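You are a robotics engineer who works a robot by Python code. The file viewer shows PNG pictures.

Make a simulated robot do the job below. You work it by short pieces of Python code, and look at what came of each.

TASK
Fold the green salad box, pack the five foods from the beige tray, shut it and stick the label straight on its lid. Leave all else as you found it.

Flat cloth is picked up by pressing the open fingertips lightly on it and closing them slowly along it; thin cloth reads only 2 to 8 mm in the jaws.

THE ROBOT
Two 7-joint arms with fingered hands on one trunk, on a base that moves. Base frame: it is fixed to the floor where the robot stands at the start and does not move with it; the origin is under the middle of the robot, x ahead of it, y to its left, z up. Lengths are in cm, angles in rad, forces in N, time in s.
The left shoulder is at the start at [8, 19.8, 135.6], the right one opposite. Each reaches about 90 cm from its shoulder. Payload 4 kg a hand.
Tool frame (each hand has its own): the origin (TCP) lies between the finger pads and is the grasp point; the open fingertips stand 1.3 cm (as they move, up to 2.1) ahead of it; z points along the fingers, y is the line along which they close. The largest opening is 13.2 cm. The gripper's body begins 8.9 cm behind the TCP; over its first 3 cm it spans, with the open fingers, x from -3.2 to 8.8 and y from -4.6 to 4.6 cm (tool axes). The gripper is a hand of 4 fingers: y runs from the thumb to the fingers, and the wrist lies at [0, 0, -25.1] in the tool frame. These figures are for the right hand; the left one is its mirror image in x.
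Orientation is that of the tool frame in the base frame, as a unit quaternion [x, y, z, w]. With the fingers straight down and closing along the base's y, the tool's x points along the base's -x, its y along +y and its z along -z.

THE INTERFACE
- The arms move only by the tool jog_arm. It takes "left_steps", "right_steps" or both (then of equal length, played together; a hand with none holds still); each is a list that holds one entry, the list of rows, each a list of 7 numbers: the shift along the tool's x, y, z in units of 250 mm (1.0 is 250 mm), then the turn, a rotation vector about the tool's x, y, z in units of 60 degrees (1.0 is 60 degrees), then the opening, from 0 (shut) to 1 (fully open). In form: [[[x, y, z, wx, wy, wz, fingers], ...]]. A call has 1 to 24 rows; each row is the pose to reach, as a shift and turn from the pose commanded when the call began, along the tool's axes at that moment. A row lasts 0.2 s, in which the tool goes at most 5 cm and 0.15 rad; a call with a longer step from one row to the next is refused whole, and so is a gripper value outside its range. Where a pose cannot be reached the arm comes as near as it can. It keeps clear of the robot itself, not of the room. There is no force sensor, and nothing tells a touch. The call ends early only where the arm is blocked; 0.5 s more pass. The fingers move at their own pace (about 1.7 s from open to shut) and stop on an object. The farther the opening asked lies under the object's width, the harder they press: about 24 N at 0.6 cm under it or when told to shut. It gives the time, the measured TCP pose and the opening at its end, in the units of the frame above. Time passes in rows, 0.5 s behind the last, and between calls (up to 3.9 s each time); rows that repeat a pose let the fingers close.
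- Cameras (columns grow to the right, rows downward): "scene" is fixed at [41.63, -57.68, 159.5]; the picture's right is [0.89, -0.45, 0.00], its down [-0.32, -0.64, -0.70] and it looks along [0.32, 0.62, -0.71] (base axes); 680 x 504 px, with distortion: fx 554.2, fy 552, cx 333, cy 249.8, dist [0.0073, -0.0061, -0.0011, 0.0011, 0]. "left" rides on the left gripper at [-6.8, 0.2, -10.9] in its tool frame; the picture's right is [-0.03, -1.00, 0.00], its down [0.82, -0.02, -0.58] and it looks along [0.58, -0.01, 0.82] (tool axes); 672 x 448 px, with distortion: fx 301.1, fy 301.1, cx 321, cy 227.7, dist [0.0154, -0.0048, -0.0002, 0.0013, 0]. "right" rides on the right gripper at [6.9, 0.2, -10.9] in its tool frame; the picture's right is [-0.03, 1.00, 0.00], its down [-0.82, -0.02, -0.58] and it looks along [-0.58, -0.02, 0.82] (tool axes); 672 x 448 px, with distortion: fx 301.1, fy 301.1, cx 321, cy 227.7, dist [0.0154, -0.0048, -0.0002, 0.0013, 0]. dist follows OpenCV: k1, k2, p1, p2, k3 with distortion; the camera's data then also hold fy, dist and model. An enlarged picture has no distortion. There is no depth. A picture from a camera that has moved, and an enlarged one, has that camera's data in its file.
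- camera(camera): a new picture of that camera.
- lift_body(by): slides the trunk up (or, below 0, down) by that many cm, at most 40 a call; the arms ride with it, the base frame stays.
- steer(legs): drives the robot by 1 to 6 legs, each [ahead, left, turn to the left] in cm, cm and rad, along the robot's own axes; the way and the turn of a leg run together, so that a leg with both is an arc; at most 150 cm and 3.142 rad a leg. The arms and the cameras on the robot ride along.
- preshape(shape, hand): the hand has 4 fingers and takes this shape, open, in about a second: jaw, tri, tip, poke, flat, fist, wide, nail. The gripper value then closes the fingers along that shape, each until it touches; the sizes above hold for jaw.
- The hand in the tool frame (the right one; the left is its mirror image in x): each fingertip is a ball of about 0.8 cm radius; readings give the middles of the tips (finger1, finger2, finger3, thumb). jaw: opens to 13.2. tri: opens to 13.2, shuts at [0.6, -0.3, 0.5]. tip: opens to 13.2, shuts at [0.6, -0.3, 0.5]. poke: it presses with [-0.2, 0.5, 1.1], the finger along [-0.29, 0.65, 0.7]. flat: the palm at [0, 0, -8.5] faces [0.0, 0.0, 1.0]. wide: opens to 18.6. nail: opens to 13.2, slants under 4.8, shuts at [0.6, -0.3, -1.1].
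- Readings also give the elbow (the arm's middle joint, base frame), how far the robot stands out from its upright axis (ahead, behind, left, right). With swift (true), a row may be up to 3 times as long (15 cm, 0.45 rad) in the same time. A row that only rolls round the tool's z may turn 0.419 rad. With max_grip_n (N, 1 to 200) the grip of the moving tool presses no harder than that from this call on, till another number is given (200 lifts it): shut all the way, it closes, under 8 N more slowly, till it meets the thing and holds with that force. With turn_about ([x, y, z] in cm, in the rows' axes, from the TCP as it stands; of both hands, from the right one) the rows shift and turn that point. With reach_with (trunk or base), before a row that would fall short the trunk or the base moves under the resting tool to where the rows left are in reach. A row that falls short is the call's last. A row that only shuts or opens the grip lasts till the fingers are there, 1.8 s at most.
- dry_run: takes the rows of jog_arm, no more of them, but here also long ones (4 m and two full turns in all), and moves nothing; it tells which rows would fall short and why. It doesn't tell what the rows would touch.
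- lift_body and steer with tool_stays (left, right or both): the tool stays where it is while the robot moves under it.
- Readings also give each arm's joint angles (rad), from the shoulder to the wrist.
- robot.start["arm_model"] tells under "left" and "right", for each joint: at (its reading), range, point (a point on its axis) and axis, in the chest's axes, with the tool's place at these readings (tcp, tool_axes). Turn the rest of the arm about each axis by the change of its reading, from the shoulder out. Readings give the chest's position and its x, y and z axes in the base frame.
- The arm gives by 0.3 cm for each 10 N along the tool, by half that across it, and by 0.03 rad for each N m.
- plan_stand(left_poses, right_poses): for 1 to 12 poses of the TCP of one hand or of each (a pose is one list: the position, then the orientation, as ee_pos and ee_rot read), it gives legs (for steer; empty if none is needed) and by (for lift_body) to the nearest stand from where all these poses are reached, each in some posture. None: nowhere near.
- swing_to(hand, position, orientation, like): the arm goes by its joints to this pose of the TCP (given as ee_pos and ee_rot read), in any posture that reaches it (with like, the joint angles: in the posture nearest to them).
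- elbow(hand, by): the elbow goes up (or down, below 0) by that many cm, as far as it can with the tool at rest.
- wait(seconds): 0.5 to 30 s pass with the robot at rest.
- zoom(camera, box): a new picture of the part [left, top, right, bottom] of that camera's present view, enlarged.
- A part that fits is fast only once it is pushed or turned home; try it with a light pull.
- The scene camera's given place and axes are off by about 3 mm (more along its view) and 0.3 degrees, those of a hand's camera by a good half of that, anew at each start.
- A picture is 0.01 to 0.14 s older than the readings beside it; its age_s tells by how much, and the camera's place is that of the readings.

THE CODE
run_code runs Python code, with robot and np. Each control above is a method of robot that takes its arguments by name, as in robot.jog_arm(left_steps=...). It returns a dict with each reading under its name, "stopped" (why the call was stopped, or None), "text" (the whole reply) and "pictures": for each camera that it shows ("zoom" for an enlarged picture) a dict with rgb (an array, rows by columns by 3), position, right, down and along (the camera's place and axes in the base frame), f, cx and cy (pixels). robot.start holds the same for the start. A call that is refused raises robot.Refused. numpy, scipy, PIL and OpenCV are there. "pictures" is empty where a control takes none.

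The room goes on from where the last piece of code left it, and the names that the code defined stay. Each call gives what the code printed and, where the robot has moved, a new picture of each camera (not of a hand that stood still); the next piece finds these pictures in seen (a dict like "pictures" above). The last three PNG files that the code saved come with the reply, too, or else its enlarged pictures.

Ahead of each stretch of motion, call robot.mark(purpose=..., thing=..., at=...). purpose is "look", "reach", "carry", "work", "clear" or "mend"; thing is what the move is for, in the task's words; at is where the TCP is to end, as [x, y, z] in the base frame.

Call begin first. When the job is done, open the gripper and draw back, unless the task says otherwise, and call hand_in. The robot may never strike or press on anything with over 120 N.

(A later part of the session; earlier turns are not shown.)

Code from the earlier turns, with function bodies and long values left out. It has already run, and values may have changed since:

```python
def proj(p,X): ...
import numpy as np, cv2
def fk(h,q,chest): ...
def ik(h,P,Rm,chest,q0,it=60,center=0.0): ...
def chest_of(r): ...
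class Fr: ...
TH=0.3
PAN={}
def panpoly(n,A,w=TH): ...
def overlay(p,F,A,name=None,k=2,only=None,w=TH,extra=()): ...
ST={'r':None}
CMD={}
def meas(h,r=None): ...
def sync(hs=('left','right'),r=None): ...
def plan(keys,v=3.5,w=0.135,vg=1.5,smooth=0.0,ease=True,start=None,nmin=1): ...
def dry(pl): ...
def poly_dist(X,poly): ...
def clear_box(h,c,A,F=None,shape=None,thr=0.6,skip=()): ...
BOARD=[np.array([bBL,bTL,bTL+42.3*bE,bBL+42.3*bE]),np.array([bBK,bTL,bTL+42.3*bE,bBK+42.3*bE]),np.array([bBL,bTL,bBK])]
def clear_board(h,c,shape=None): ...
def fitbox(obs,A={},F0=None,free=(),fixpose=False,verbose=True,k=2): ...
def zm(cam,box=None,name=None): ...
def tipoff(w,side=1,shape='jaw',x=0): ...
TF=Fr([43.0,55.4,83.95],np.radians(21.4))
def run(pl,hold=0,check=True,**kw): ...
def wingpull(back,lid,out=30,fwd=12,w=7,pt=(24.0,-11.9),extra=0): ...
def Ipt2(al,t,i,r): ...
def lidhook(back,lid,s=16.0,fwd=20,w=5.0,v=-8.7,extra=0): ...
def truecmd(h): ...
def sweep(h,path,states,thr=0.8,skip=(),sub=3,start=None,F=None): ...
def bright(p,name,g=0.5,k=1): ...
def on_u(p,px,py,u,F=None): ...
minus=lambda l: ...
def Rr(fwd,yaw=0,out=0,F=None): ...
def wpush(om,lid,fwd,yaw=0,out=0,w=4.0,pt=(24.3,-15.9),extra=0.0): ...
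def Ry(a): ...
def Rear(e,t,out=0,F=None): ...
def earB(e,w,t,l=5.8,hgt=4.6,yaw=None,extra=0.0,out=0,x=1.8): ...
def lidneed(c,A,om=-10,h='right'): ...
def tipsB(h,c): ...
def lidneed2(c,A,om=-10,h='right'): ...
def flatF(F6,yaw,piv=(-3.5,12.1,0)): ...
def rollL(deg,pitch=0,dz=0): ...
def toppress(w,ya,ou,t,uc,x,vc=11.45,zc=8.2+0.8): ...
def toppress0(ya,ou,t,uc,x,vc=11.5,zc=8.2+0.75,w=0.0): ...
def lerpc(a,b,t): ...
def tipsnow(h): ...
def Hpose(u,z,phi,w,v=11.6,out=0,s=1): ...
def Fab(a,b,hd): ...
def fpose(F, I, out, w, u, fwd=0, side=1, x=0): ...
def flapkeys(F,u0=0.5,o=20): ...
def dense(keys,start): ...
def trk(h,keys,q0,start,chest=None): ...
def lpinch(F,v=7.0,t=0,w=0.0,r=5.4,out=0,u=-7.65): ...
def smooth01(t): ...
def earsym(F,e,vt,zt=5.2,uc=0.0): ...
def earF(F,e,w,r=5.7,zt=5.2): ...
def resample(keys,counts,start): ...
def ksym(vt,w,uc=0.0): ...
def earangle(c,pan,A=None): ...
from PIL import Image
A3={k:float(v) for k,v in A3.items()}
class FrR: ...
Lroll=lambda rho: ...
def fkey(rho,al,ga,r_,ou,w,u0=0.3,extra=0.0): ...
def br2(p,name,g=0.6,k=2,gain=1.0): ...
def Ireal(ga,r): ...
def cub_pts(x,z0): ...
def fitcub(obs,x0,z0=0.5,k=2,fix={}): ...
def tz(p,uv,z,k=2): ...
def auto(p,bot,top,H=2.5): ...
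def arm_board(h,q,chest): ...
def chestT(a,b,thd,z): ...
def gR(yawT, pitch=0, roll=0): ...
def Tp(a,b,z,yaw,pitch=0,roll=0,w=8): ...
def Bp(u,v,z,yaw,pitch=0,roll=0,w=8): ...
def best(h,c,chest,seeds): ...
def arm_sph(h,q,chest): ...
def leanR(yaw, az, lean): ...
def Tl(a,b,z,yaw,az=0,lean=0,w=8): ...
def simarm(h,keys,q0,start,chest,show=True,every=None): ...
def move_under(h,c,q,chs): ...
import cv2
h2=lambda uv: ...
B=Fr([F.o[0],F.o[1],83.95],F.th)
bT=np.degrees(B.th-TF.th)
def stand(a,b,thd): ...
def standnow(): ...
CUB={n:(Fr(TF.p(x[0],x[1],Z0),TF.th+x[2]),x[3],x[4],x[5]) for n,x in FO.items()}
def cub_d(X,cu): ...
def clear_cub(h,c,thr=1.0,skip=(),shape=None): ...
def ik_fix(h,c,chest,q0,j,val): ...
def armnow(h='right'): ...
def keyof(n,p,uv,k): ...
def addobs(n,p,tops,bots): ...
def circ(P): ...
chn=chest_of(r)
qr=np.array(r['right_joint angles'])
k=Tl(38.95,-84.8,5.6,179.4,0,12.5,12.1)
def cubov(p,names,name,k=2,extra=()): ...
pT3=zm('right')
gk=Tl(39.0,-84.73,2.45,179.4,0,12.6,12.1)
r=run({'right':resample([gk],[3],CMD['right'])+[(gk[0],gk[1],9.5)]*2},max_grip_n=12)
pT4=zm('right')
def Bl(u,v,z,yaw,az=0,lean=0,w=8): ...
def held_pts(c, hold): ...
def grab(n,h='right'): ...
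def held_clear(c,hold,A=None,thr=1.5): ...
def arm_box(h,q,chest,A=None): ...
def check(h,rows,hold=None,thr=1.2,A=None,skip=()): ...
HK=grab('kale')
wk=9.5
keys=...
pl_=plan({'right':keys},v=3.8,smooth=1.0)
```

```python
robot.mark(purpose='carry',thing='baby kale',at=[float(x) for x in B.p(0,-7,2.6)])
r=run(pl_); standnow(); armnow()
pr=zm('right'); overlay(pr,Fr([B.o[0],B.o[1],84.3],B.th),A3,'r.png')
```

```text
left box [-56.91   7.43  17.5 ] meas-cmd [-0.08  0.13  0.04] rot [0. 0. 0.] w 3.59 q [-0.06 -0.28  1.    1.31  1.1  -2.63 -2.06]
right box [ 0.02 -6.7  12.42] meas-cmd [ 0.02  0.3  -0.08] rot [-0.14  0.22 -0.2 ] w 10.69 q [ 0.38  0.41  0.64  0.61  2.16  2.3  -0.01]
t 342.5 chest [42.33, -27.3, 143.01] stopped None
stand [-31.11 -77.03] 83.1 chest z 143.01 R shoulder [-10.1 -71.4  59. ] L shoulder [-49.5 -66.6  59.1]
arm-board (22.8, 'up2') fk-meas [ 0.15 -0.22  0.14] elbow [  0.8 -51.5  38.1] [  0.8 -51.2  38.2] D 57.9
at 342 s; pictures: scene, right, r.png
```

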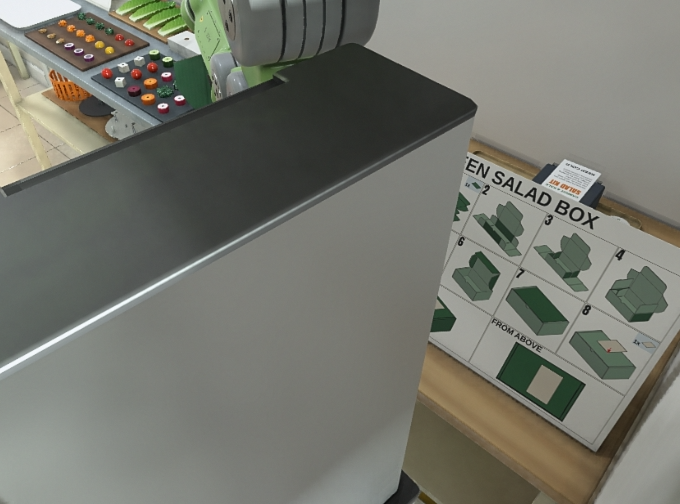

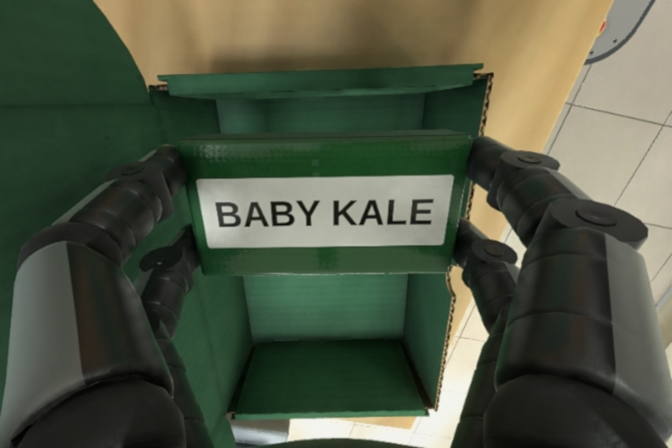

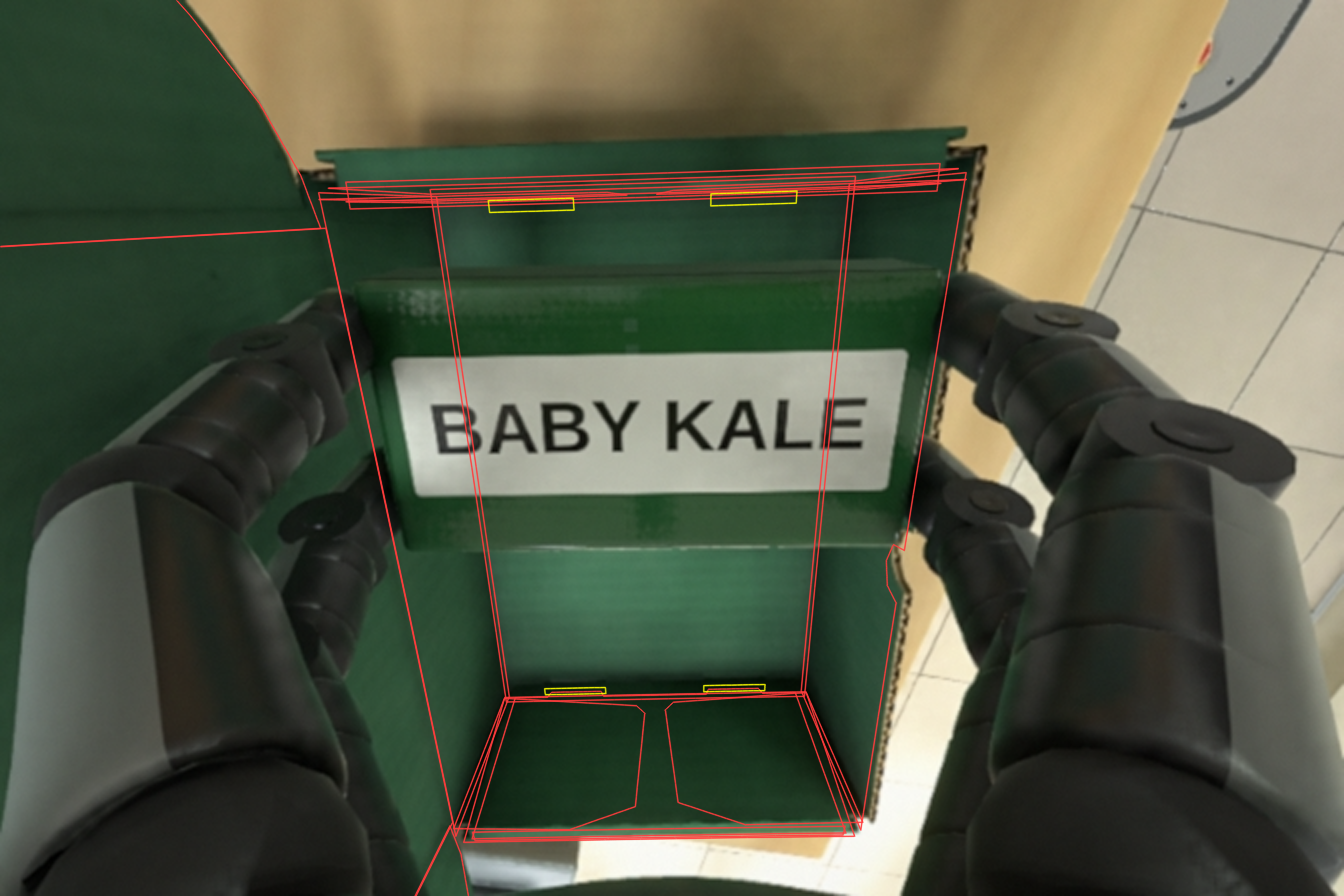

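```python
obs=[(pr,'sideR',(7.75,-19.7,0),(317,153)),(pr,'sideR',(-7.75,-19.7,0),(966,129)),(pr,'front',(-15.1,-11.83,0.12),(981,148)),(pr,'front',(-15.1,11.83,0.12),(873,822)),(pr,'back',(15.1,-11.83,0.12),(301,172)),
(pr,'base',(7.5,11.3,0.25),(507,686)),(pr,'base',(-7.5,11.3,0.25),(803,682)),(pr,'sideL',(7.75,19.7,0),(462,838)),(pr,'sideL',(-7.75,19.7,0),(856,832))]
for z in (84.1,84.3,84.5,84.7): F,AA=fitbox(obs,A3,Fr([B.o[0],B.o[1],z],B.th),free=('front','back'))
print(meas('right')[0], pr['position']-meas('right')[1]@np.array([6.9,0.2,-10.9]))
```

```text
pose [65.46 39.19 84.1 ] 34.08 deg in old frame [-0.01 -0.4   0.  ] {'front': np.float64(83.7), 'back': np.float64(83.2)} res [0.28 0.31 0.19 0.28 0.13 0.32 0.44 0.19 0.19]
pose [65.5  39.15 84.3 ] 34.13 deg in old frame [ 0.   -0.45  0.  ] {'front': np.float64(84.3), 'back': np.float64(84.3)} res [0.09 0.14 0.1  0.11 0.05 0.2  0.33 0.1  0.05]
pose [65.54 39.11 84.5 ] 34.19 deg in old frame [ 0.01 -0.51  0.  ] {'front': np.float64(85.0), 'back': np.float64(85.4)} res [0.1  0.02 0.09 0.13 0.04 0.1  0.23 0.27 0.23]
pose [65.58 39.07 84.7 ] 34.25 deg in old frame [ 0.02 -0.56  0.  ] {'front': np.float64(85.6), 'back': np.float64(86.5)} res [0.28 0.19 0.18 0.31 0.12 0.11 0.17 0.48 0.44]
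[69.01 33.98 96.37] [69.25 33.79 96.31]
at 342 s; pictures: none, as the robot has not moved
```

```python
B=Fr([65.52,39.13,83.95],np.radians(34.15)); bT=np.degrees(B.th-TF.th); A3.update(front=84.6,back=84.8)
pk=Bl(0,-6.9,2.62,270,90,12.6,wk); po=(pk[0],pk[1],11.6)
print(B.inv(held_pts(pk,HK)).min(0),B.inv(held_pts(pk,HK)).max(0))
rows=resample([Bl(0,-6.9,3.6,270,90,12.6,wk),pk],[3,2],CMD['right'])+[po]*2
r=run({'right':rows})
pr=zm('right'); overlay(pr,Fr([B.o[0],B.o[1],84.35],B.th),A3,'r.png')
def arm_sph(h,q,chest):
    P,R,pts,ax=fk(h,q,chest); X=[];Rr_=[];L=[]
    def seg(a,b,r0,r1,n,l):
        for t in np.linspace(0,1,n): X.append(a+(b-a)*t);Rr_.append(r0+(r1-r0)*t);L.append(l)
    seg(pts[1],pts[2],7.5,7,4,'up1'); seg(pts[2],pts[3],6.5,5.45,4,'up2'); seg(pts[3]+(pts[4]-pts[3])*0.3,pts[4],4.5,4.35,5,'elb'); seg(pts[4],pts[5],4.0,3.9,12,'fore'); seg(pts[5],P-R[:,2]*14,5.2,4.0,4,'wr')
    return np.array(X),np.array(Rr_),L
from scipy.optimize import brentq
for st_ in [(-31.0,-77.0,83.1),(-29.6,-78.5,84.5),(-28.8,-79.3,86.5)]:
    for ln,az in [(12,170),(15,170),(15,150),(18,170),(22,170)]:
        c=Tl(53.1,-92.7,2.5,265,az,ln,7); W=c[0]-25.1*c[1][:,2]
        def Dz(z): c2=chestT(*st_,z); return np.linalg.norm(W-(c2[0]+c2[1]@np.array([7.84,-19.85,0])))-64.5
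        try: zc=brentq(Dz,112,150)
        except: print('no'); continue
        c2=chestT(*st_,min(zc,143)); q,e,er=ik('right',c[0],c[1],c2,np.array([1.78,1.1,-0.05,0.42,2.7,1.4,-0.7]))
        print(st_,ln,az,'chest %.1f'%zc,np.round(q,2),'%.2f %.3f'%(e,er),arm_board('right',q,c2))
```

```text
[-5.56 -9.99  0.42] [ 5.67 -4.04  2.59]
left box [-56.87   8.06  17.49] meas-cmd [-0.07  0.13  0.03] rot [0. 0. 0.] w 3.59 q [-0.06 -0.28  1.    1.31  1.1  -2.63 -2.06]
right box [ 0.18 -6.71  2.54] meas-cmd [ 0.18  0.19 -0.08] rot [ 0.27  0.18 -0.34] w 11.46 q [0.38 0.58 0.26 0.56 2.39 1.89 0.26]
t 345.0 chest [42.35, -27.32, 143.01] stopped None
(-31.0, -77.0, 83.1) 12 170 chest 129.8 [ 1.78  1.14 -0.06  0.38  2.75  1.49 -0.68] 0.01 0.000 (0.7, 'elb')
(-31.0, -77.0, 83.1) 15 170 chest 133.2 [ 1.79  1.09 -0.09  0.41  2.8   1.35 -0.65] 0.00 0.000 (1.0, 'elb')
(-31.0, -77.0, 83.1) 15 150 chest 133.0 [ 1.75  1.09 -0.09  0.41  2.69  1.36 -0.58] 0.00 0.000 (1.2, 'elb')
(-31.0, -77.0, 83.1) 18 170 chest 135.9 [ 1.79  1.04 -0.11  0.43  2.86  1.23 -0.62] 0.01 0.000 (1.0, 'elb')
(-31.0, -77.0, 83.1) 22 170 chest 138.8 [ 1.73  0.83 -0.05  0.65  2.7   1.24 -0.48] 1.17 0.127 (-1.4, 'elb')
(-29.6, -78.5, 84.5) 12 170 chest 134.2 [ 1.8   1.08 -0.09  0.4   2.77  1.4  -0.65] 0.00 0.000 (2.2, 'elb')
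(-29.6, -78.5, 84.5) 15 170 chest 136.9 [ 1.8   1.03 -0.11  0.42  2.83  1.28 -0.61] 0.00 0.000 (2.2, 'elb')
(-29.6, -78.5, 84.5) 15 150 chest 136.7 [ 1.76  1.03 -0.1   0.42  2.71  1.29 -0.54] 0.00 0.000 (2.4, 'elb')
(-29.6, -78.5, 84.5) 18 170 chest 139.2 [ 1.8   1.04 -0.35  0.7   2.83  1.26 -0.6 ] 0.57 0.013 (0.5, 'elb')
(-29.6, -78.5, 84.5) 22 170 chest 141.6 [ 1.78  0.78  0.03  0.53  2.81  1.12 -0.49] 0.78 0.073 (0.3, 'elb')
(-28.8, -79.3, 86.5) 12 170 chest 135.6 [ 1.84  1.05 -0.09  0.41  2.79  1.37 -0.64] 0.01 0.000 (2.6, 'elb')
(-28.8, -79.3, 86.5) 15 170 chest 138.2 [ 1.84  1.01 -0.11  0.42  2.84  1.25 -0.61] 0.00 0.000 (2.7, 'elb')
(-28.8, -79.3, 86.5) 15 150 chest 138.0 [ 1.8   1.01 -0.1   0.42  2.72  1.26 -0.53] 0.00 0.000 (2.9, 'elb')
(-28.8, -79.3, 86.5) 18 170 chest 140.3 [ 1.83  0.83  0.02  0.51  2.81  1.22 -0.56] 0.53 0.038 (1.0, 'elb')
(-28.8, -79.3, 86.5) 22 170 chest 142.6 [ 1.8   0.75  0.04  0.54  2.78  1.11 -0.46] 0.89 0.092 (0.6, 'elb')
at 345 s; pictures: scene, right, r.png
```

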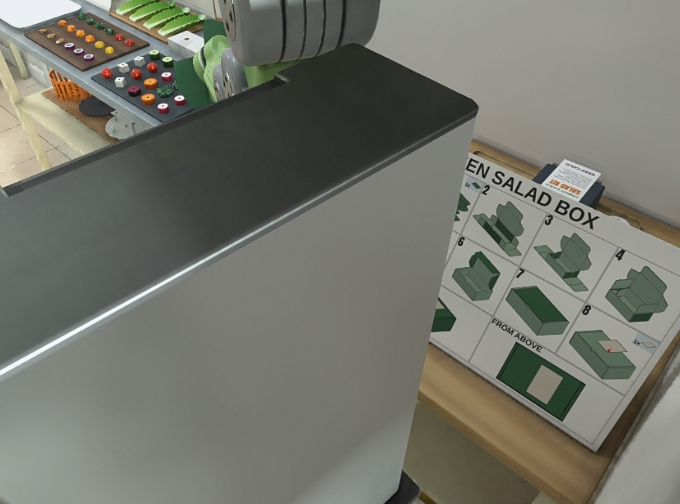

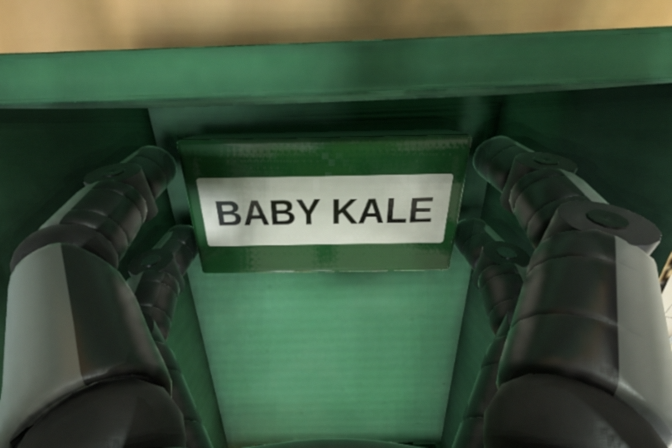

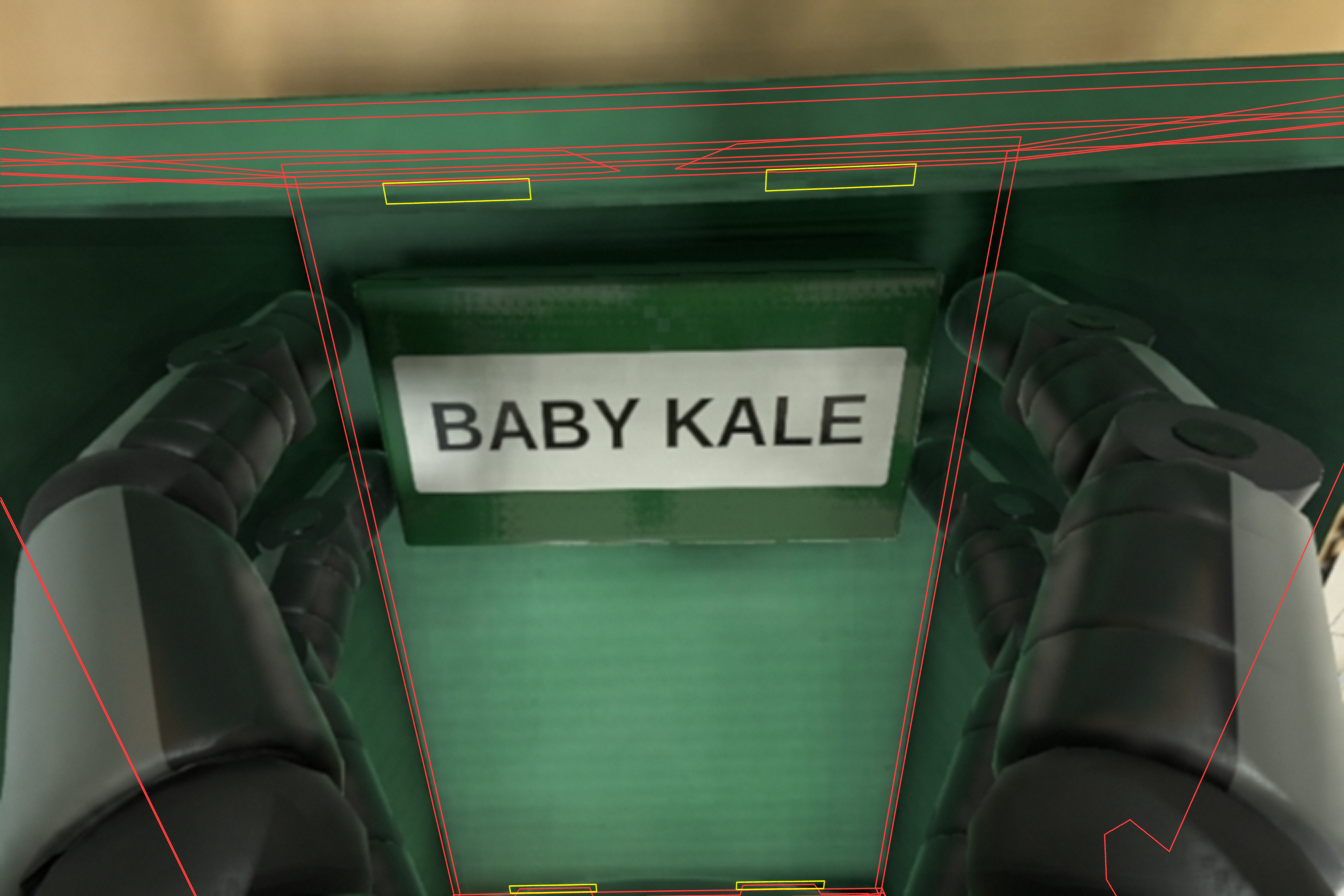

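```python
CUB['kale']=(Fr(B.p(0.2,-6.85,0.45),B.th),11.0,5.85,2.15)
pl=zm('left'); im=cv2.resize(np.uint8(255*(pl['rgb']/255.)**0.7),None,fx=2,fy=2,interpolation=cv2.INTER_CUBIC).copy()
def line3(im,p,P0,P1,col,k=2):
    pts=np.array([(proj(p,P0+(P1-P0)*t)[0]+.5)*k-.5 for t in np.linspace(0,1,20)]); cv2.polylines(im,[np.int32(pts)],False,col,1)
line3(im,pl,TF.p(1,0,-83.95),TF.p(1,-110,-83.95),(255,0,0)); line3(im,pl,TF.p(0,0,0),TF.p(0,-110,0),(255,0,0))
x,y,hd=ST['r']['robot x, y, heading']; RB=Fr([x,y,0],hd)
for z in (5,):
    cs=[RB.p(27.5*i,27.5*j,z) for i,j in[(1,1),(1,-1),(-1,-1),(-1,1),(1,1)]]
    for a_,b_ in zip(cs,cs[1:]): line3(im,pl,a_,b_,(0,0,255))
Image.fromarray(im).save('l.png')
pl2=zm('left',[200,100,440,260]); br2(pl2,'l2.png',0.7,2,1.2)
```

```text
at 345 s; pictures: l.png, l2.png
```

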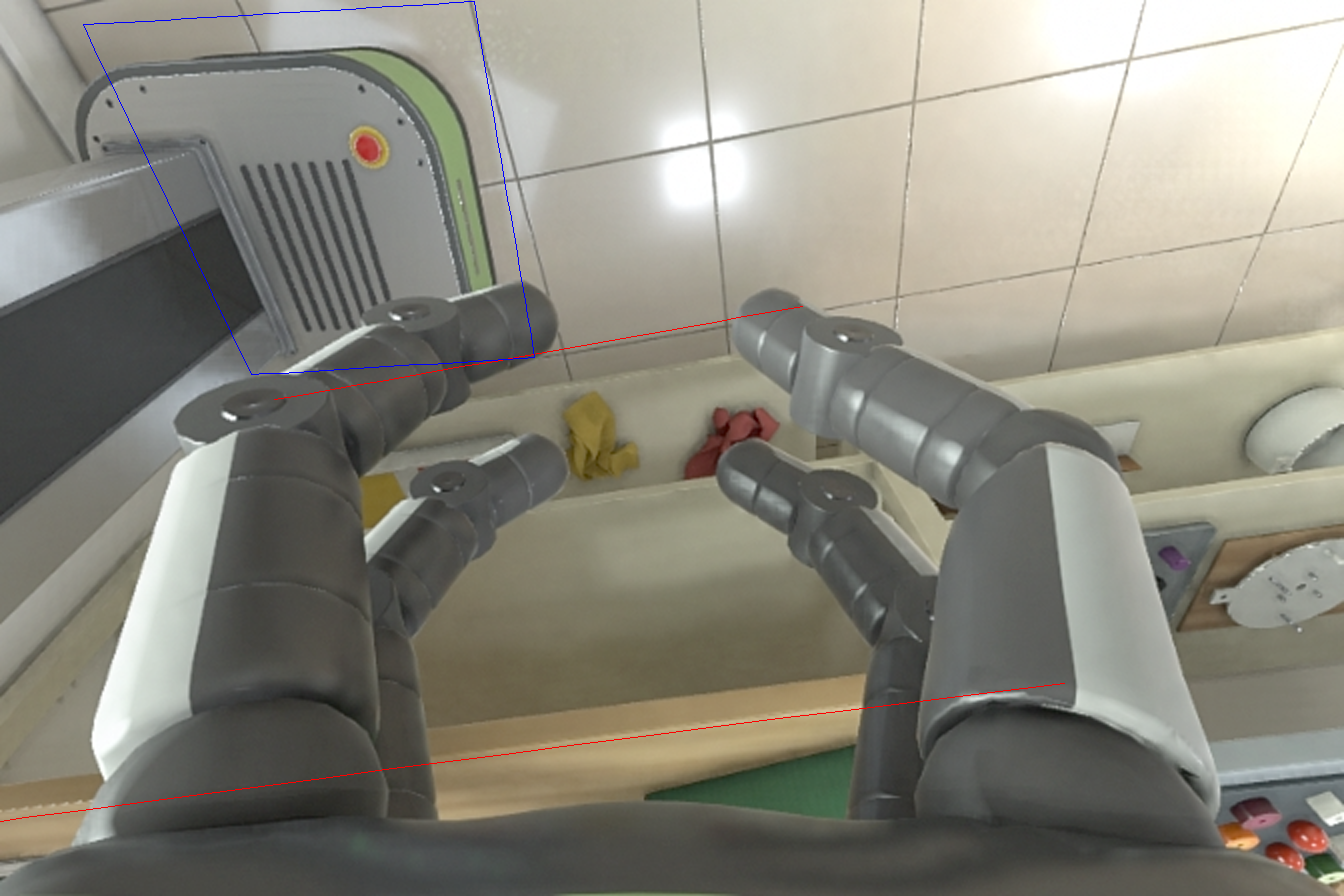

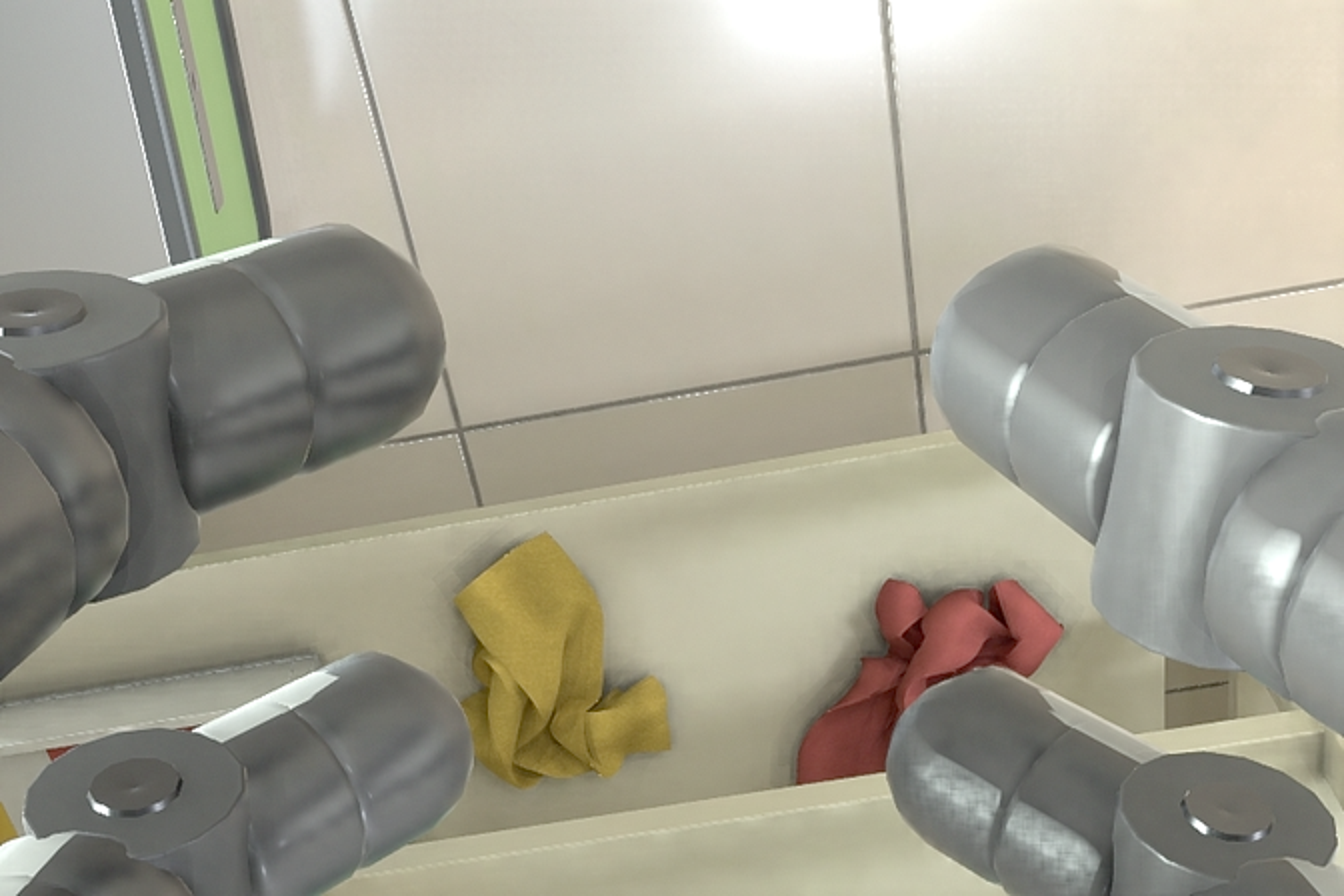

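```python
stT=(-28.3,-78.8,80.5)
c2=chestT(*stT,143.0); S=c2[0]+c2[1]@np.array([7.84,-19.85,0]); print(TF.inv(S))
for ln,az in [(10,165),(12,165),(14,165)]:
    c=Tl(53.1,-92.7,2.5,265,az,ln,7); W=c[0]-25.1*c[1][:,2]
    def Dz(z): c3=chestT(*stT,z); return np.linalg.norm(W-(c3[0]+c3[1]@np.array([7.84,-19.85,0])))-64.4
    zc=brentq(Dz,112,150); c3=chestT(*stT,zc); q,e,er=ik('right',c[0],c[1],c3,np.array([1.7,1.0,-0.05,0.42,2.7,1.4,-0.7]))
    print(ln,az,'chest %.1f'%zc,np.round(q,2),'%.2f %.3f'%(e,er),arm_board('right',q,c3),clear_cub('right',c,2),np.round(TF.inv([c[0]+c[1]@tipoff(3.6,s,'jaw',x) for s in(1,-1) for x in(1.8,-1.8)]),2).tolist())
k1=[Bl(0,-6.9,11.5,270,90,12.6,11.6),Tl(19,-44,17,272,100,6,9),Tl(33,-56,21,268,165,6,7.5)]
pl_=plan({'right':k1},v=4.0,smooth=1.0); q1=check('right',pl_['right'],skip=('kale',))
dS=TF.p(stT[0],stT[1],0)-TF.p(-31.11,-77.03,0)
def ride(c,c_from,c_to): Rr_=c_to[1]@c_from[1].T; return (c_to[0]+Rr_@(c[0]-c_from[0]),Rr_@c[1],c[2])
kr=ride(k1[-1],chest_of(ST['r']),c2); print(TF.inv(kr[0]),clear_board('right',kr))
k2=[Tl(44,-72,19,266,165,10,7.5),Tl(51,-88,14.5,265,165,12,7.2),Tl(53.1,-92.7,11,265,165,12,7.0),Tl(53.1,-92.7,7.5,265,165,12,7.0)]
simarm('right',k2,q1,kr,c2); print([clear_cub('right',k,2.5) for k in dense(k2,kr)[::3]])
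```

```text
[ -7.43 -74.34  59.05]
10 165 chest 137.2 [ 1.7   1.   -0.07  0.42  2.75  1.4  -0.61] 0.00 0.000 (3.5, 'elb') {'disp': (1.28, 'prox+'), 'rimR': (-0.26, 'tip+'), 'rimB': (0.19, 'tip-')} [[50.47, -94.3, 1.62], [50.79, -90.71, 1.51], [55.57, -94.73, 2.51], [55.9, -91.15, 2.4]]
12 165 chest 138.9 [ 1.7   0.98 -0.08  0.44  2.78  1.32 -0.58] 0.00 0.000 (3.4, 'elb') {'disp': (1.24, 'prox+'), 'rimR': (-0.27, 'tip+'), 'rimB': (0.33, 'tip-')} [[50.5, -94.31, 1.54], [50.83, -90.72, 1.41], [55.57, -94.73, 2.61], [55.9, -91.15, 2.48]]
14 165 chest 140.4 [ 1.7   0.95 -0.1   0.45  2.81  1.25 -0.56] 0.00 0.000 (3.3, 'elb') {'disp': (1.2, 'prox+'), 'rimR': (-0.28, 'tip+'), 'rimB': (0.46, 'tip-')} [[50.53, -94.32, 1.47], [50.87, -90.73, 1.32], [55.57, -94.73, 2.71], [55.9, -91.15, 2.56]]
0 [ 16.6 -30.2   4.5] [0.38 0.51 0.35 0.61 2.34 1.99 0.2 ]  box {'front': (0.42, 'tip+'), 'back': (0.42, 'tip-'), 'lid': (0.8, 'mid-')}
1 [ 16.6 -30.6   8.1] [0.38 0.42 0.5  0.66 2.24 2.16 0.08]  box {'front': (0.74, 'tip+'), 'back': (0.76, 'tip-'), 'lid': (0.83, 'tip-')}
4 [ 18.  -38.   14.6] [ 0.51  0.    0.95  0.87  2.04  2.49 -0.19] 
8 [ 25.8 -49.8  18.9] [ 0.85 -0.23  1.18  1.    2.04  2.53 -0.45] 
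11 [ 33. -56.  21.] [ 1.07 -0.11  1.15  0.96  2.13  2.45 -0.56] 
[ 36.38 -60.75  21.1 ] (7.0, 'prox+')
   [ 44. -72.  19.] D 49.8 [ 1.33  0.07  0.97  0.88  2.32  2.18 -0.64] err 0.00 0.000 arm-board min (6.0, 'elb') end 6.0 hand (7.2, 'prox+')
   [ 51.  -88.   14.5] D 58.3 [ 1.63  0.48  0.57  0.65  2.57  1.8  -0.7 ] err 0.00 0.000 arm-board min (5.2, 'elb') end 5.9 hand (13.1, 'prox+')
   [ 53.1 -92.7  11. ] D 62.6 [ 1.7   0.77  0.24  0.5   2.69  1.55 -0.67] err 0.00 0.000 arm-board min (6.1, 'elb') end 7.2 hand (19.0, 'prox+')
   [ 53.1 -92.7   7.5] D 64.0 [ 1.7   0.9   0.04  0.44  2.76  1.38 -0.6 ] err 0.00 0.000 arm-board min (6.7, 'elb') end 6.7 hand (19.1, 'wrist')
[{}, {}, {}, {}, {}, {'disp': (2.07, 'dist+')}]
at 345 s; pictures: none, as the robot has not moved
```

```python
robot.mark(purpose='reach',thing='dressing tub',at=[float(x) for x in TF.p(53.1,-92.7,2.5)])
r=run(pl_)
lg=stand(*stT); print(lg)
r=robot.steer(legs=[lg]); print(r['stopped']); sync(r=r); standnow()
k2=[Tl(44,-72,19,266,165,10,7.5),Tl(51,-88,14.5,266,165,12,7.2),Tl(53.1,-92.6,10.5,266,165,12,7.0)]
pl_=plan({'right':k2},v=3.8,smooth=1.0); check('right',pl_['right'])
```

```text
left box [-56.88   8.03  17.5 ] meas-cmd [-0.07  0.11  0.04] rot [0. 0. 0.] w 3.59 q [-0.06 -0.28  0.99  1.31  1.1  -2.63 -2.06]
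right box [ 10.42 -35.73  21.23] meas-cmd [0.1  0.07 0.23] rot [ 0.01  0.34 -0.16] w 7.26 q [ 1.07 -0.1   1.15  0.95  2.11  2.48 -0.58]
t 348.0 chest [42.47, -27.43, 142.95] stopped None
[-1.3507407155253541, -3.0357150377467526, -0.044509492217778224]
None
stand [-27.74 -78.89] 80.5 chest z 143.01 R shoulder [ -6.7 -74.4  59. ] L shoulder [-45.9 -67.8  59.1]
0 [ 38.  -62.4  20.8] [ 1.11 -0.09  1.12  0.96  2.14  2.44 -0.59] 
4 [ 45.4 -75.3  18.1] [ 1.4   0.1   0.91  0.9   2.35  2.14 -0.68] 
8 [ 51.2 -88.3  13.6] [ 1.64  0.46  0.57  0.66  2.58  1.78 -0.72] 
10 [ 53.1 -92.6  10.5] [ 1.7   0.71  0.32  0.49  2.69  1.55 -0.69]
at 349 s; pictures: scene, right, left
```

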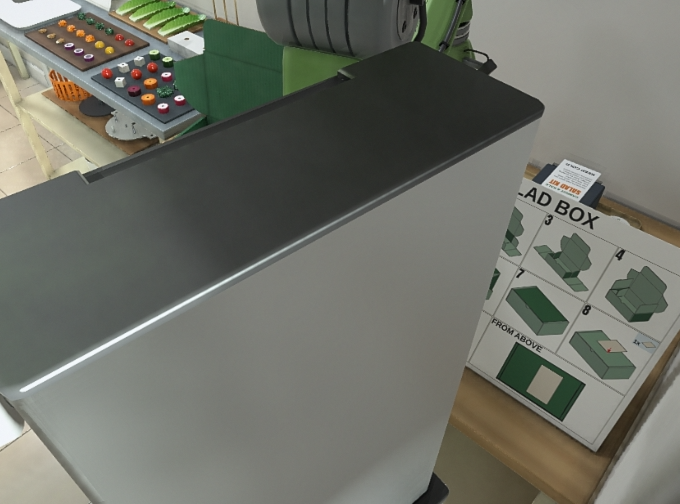

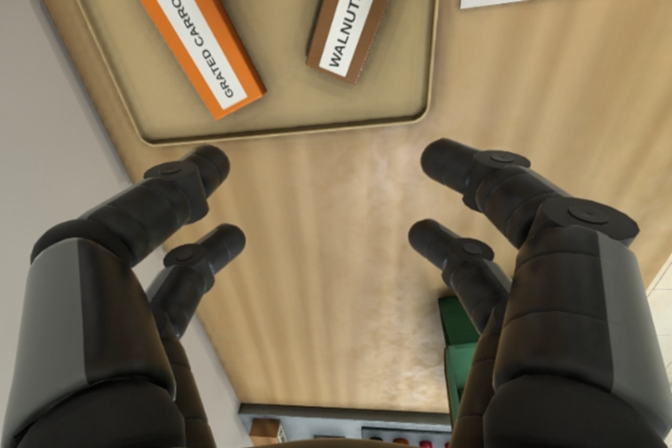

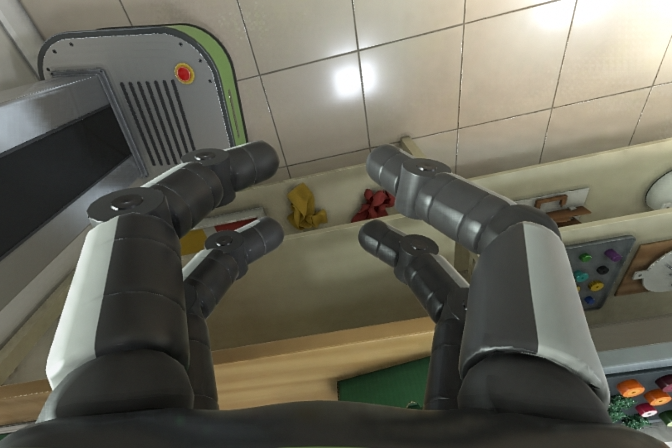

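```python
pT5=zm('right')
r=run(pl_); standnow(); armnow()
pT6=zm('right')
ring=[TF.p(53.05+2.6*np.cos(t),-92.7+2.6*np.sin(t),3.0) for t in np.linspace(0,2*np.pi,16,endpoint=False)]
cubov(pT6,['disp'],'r.png',extra=ring+[TF.p(58.9,-77.4,8.05),TF.p(59.1,-85.2,8.05),TF.p(47.6,-85.55,8.05)])
```

```text
left box [-52.21   5.34  17.59] meas-cmd [-0.04  0.01 -0.08] rot [-0.1   0.06  0.  ] w 3.59 q [-0.06 -0.28  0.99  1.3   1.1  -2.63 -2.06]
right box [ 21.69 -75.88  10.8 ] meas-cmd [-0.17  0.05  0.3 ] rot [-0.14 -0.33 -0.21] w 6.96 q [ 1.71  0.7   0.33  0.51  2.69  1.57 -0.69]
t 352.1 chest [45.95, -28.09, 142.88] stopped None
stand [-27.74 -78.89] 80.5 chest z 142.88 R shoulder [ -6.8 -74.4  58.9] L shoulder [-46.  -67.8  59. ]
arm-board (6.5, 'elb') fk-meas [ 0.12 -0.1  -0.  ] elbow [ 18.3 -81.9  40.5] [ 18.8 -82.4  40.2] D 61.9
at 352 s; pictures: scene, right, r.png
```

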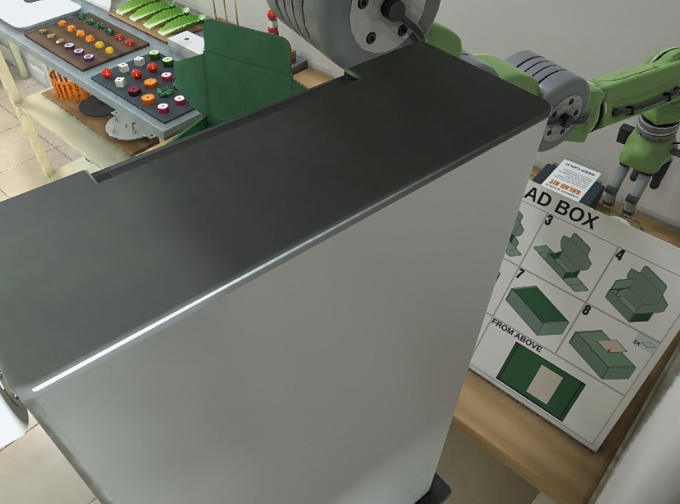

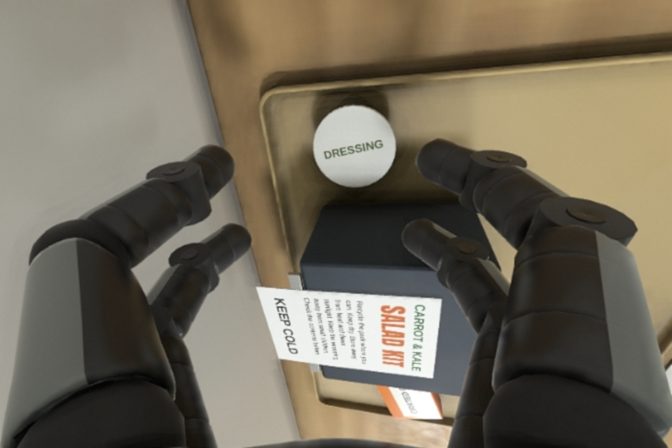

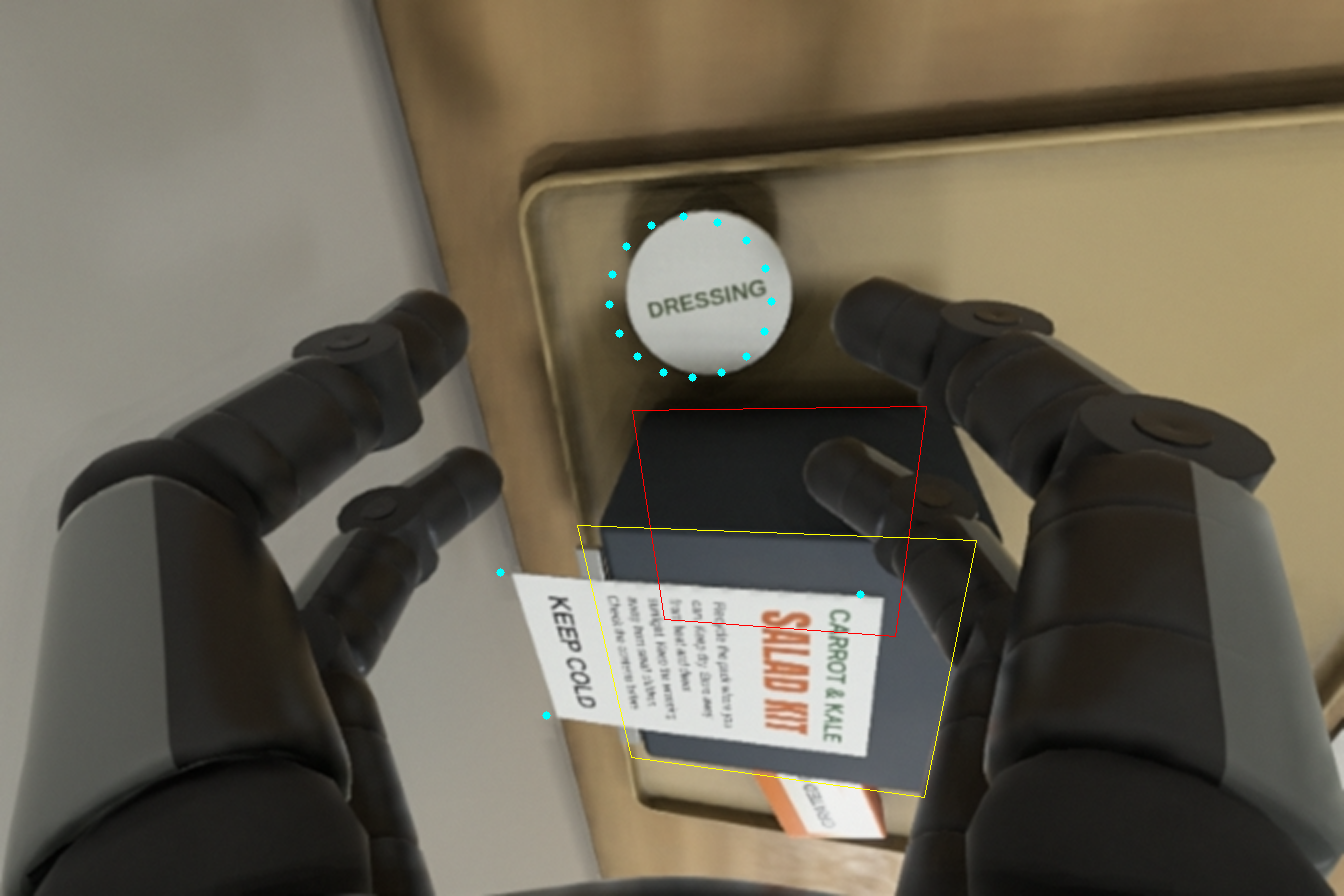

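```python
top2=[(709+83*np.cos(t),292+82*np.sin(t)) for t in np.linspace(0,6.28,12)]
for h in (2.8,3.0,3.2): print(h,circ(np.array([tz(pT6,t,h) for t in top2])))
pL=zm('right',[235,255,385,385]); br2(pL,'l.png',0.9,2,1.0)
for n,uv in {'rr':(511,573),'rl':(554,718),'fr':(884,598),'fl':(866,757),'bar r':(577,548),'disp rr':(601,527)}.items(): print(n,np.round(tz(pT6,uv,8.05),2))
print('rim',np.round(tz(pT6,(700,163),1.6),2),np.round(tz(pT6,(700,175),1.6),2),np.round(tz(pT6,(535,300),1.6),2),'wall',np.round(tz(pT6,(430,250),0.1),2),np.round(tz(pT6,(580,800),0.1),2))
chn=chest_of(r); qr=np.array(r['right_joint angles'])
for ln in (9,11):
    c=Tl(52.45,-92.75,2.5,267,168,ln,7); W=c[0]-25.1*c[1][:,2]
    def Dz(dz): return np.linalg.norm(W-(chn[0]+np.array([0,0,dz])+chn[1]@np.array([7.84,-19.85,0])))-64.35
    dz=brentq(Dz,-25,8); c3=(chn[0]+np.array([0,0,dz]),chn[1]); q,e,er=ik('right',c[0],c[1],c3,np.array([1.7,1.0,-0.05,0.42,2.7,1.4,-0.7]))
    print(ln,'dz %.1f'%dz,np.round(q,2),'%.2f %.3f'%(e,er),arm_board('right',q,c3),np.round(TF.inv([c[0]+c[1]@tipoff(3.6,s,'jaw',x) for s in(1,-1) for x in(1.8,-1.8)]),2).tolist())
```

```text
2.8 (array([ 52.49, -92.78,   2.64]), 0.01)
3.0 (array([ 52.46, -92.85,   2.61]), 0.01)
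3.2 (array([ 52.43, -92.91,   2.58]), 0.01)
rr [ 58.72 -85.21   8.05]
rl [ 58.59 -77.31   8.05]
fr [ 46.95 -85.51   8.05]
fl [ 46.7  -77.69   8.05]
bar r [ 56.16 -86.54   8.05]
disp rr [ 55.25 -87.46   8.05]
rim [ 52.71 -96.54   1.6 ] [ 52.72 -96.21   1.6 ] [ 58.87 -92.48   1.6 ] wall [ 63.46 -94.04   0.1 ] [ 63.35 -55.2    0.1 ]
9 dz -4.1 [ 1.71  0.97 -0.06  0.43  2.76  1.4  -0.66] 0.00 0.000 (3.7, 'elb') [[49.86, -94.43, 1.65], [50.06, -90.84, 1.56], [54.99, -94.69, 2.45], [55.19, -91.1, 2.36]]
11 dz -2.5 [ 1.71  0.94 -0.07  0.45  2.79  1.33 -0.64] 0.00 0.000 (3.7, 'elb') [[49.89, -94.44, 1.57], [50.09, -90.85, 1.47], [54.99, -94.69, 2.55], [55.19, -91.1, 2.45]]
at 352 s; pictures: l.png
```

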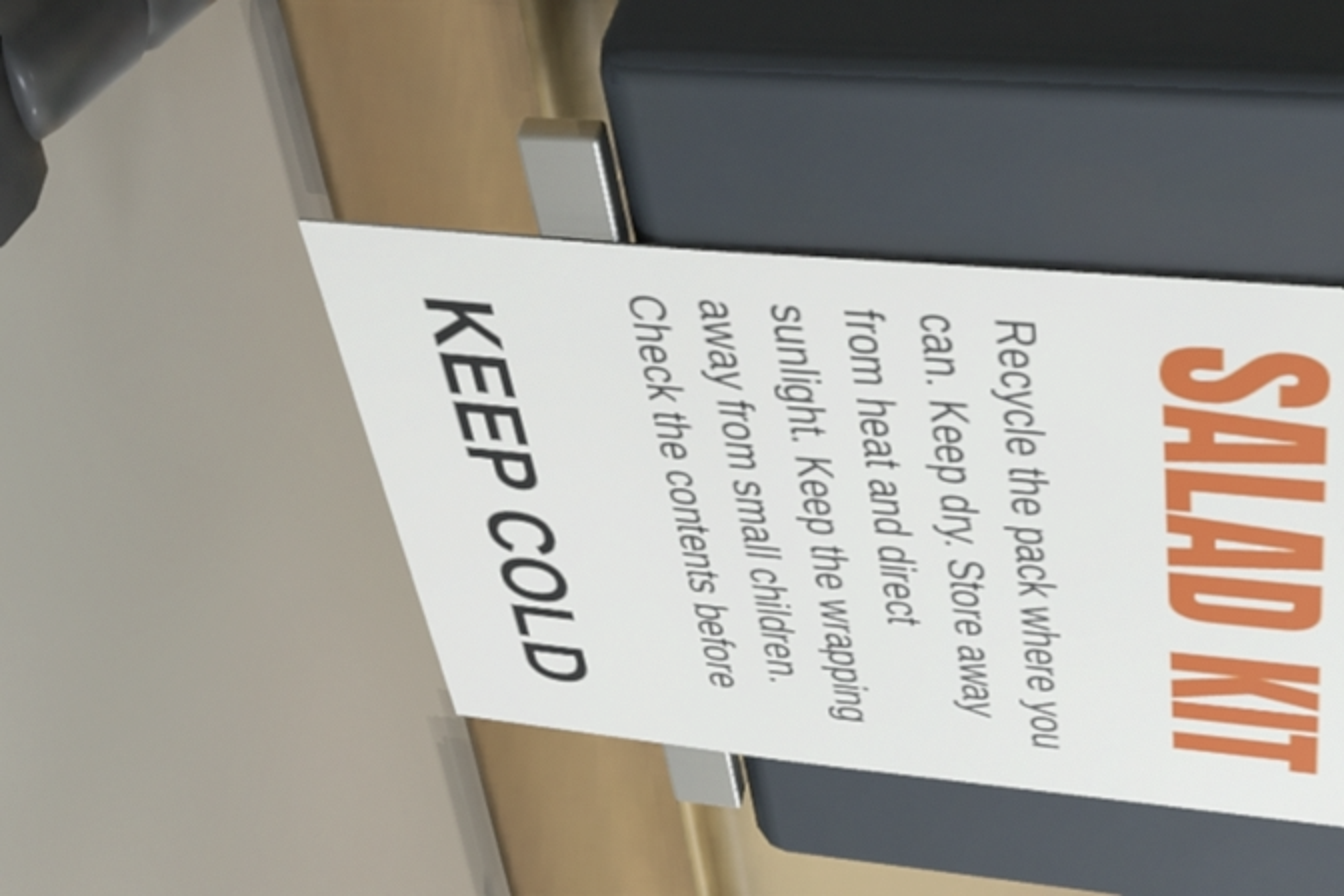

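```python
kh=Tl(52.5,-92.8,6.5,267,168,9,5.8)
r=run({'right':resample([kh],[3],CMD['right'])}); standnow(); armnow()
P=meas('right')[0]; by=(83.95+2.6)-P[2]; print(by)
r=robot.lift_body(by=float(by)); print(r['stopped']); sync(r=r); standnow(); armnow(); print(TF.inv(meas('right')[0]))
pT7=zm('right'); ring=[TF.p(52.46+2.6*np.cos(t),-92.85+2.6*np.sin(t),3.0) for t in np.linspace(0,2*np.pi,16,endpoint=False)]
cubov(pT7,['disp'],'r.png',extra=ring)
```

```text
left box [-52.2    5.34  17.58] meas-cmd [-0.02  0.02 -0.09] rot [-0.1   0.06  0.  ] w 3.59 q [-0.06 -0.28  0.99  1.3   1.1  -2.63 -2.06]
right box [ 21.2  -75.9    6.78] meas-cmd [-0.02  0.09  0.28] rot [-0.12  0.15 -0.22] w 5.63 q [ 1.71  0.96  0.02  0.33  2.77  1.36 -0.64]
t 353.2 chest [45.96, -28.08, 142.87] stopped None
stand [-27.74 -78.89] 80.5 chest z 142.87 R shoulder [ -6.8 -74.3  58.9] L shoulder [-46.  -67.8  59. ]
arm-board (7.9, 'elb') fk-meas [ 0.06 -0.19 -0.09] elbow [ 21.4 -83.2  43.1] [ 21.5 -83.4  42.9] D 64.4
-4.180000000000007
None
stand [-27.74 -78.89] 80.5 chest z 138.8 R shoulder [ -6.8 -74.4  54.8] L shoulder [-46.  -67.8  54.9]
arm-board (4.5, 'elb') fk-meas [0.13 0.03 0.04] elbow [ 20.7 -83.1  38.9] [ 21.4 -83.3  38.7] D 64.3
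[ 52.41 -92.84   2.62]
at 354 s; pictures: scene, right, left, r.png
```

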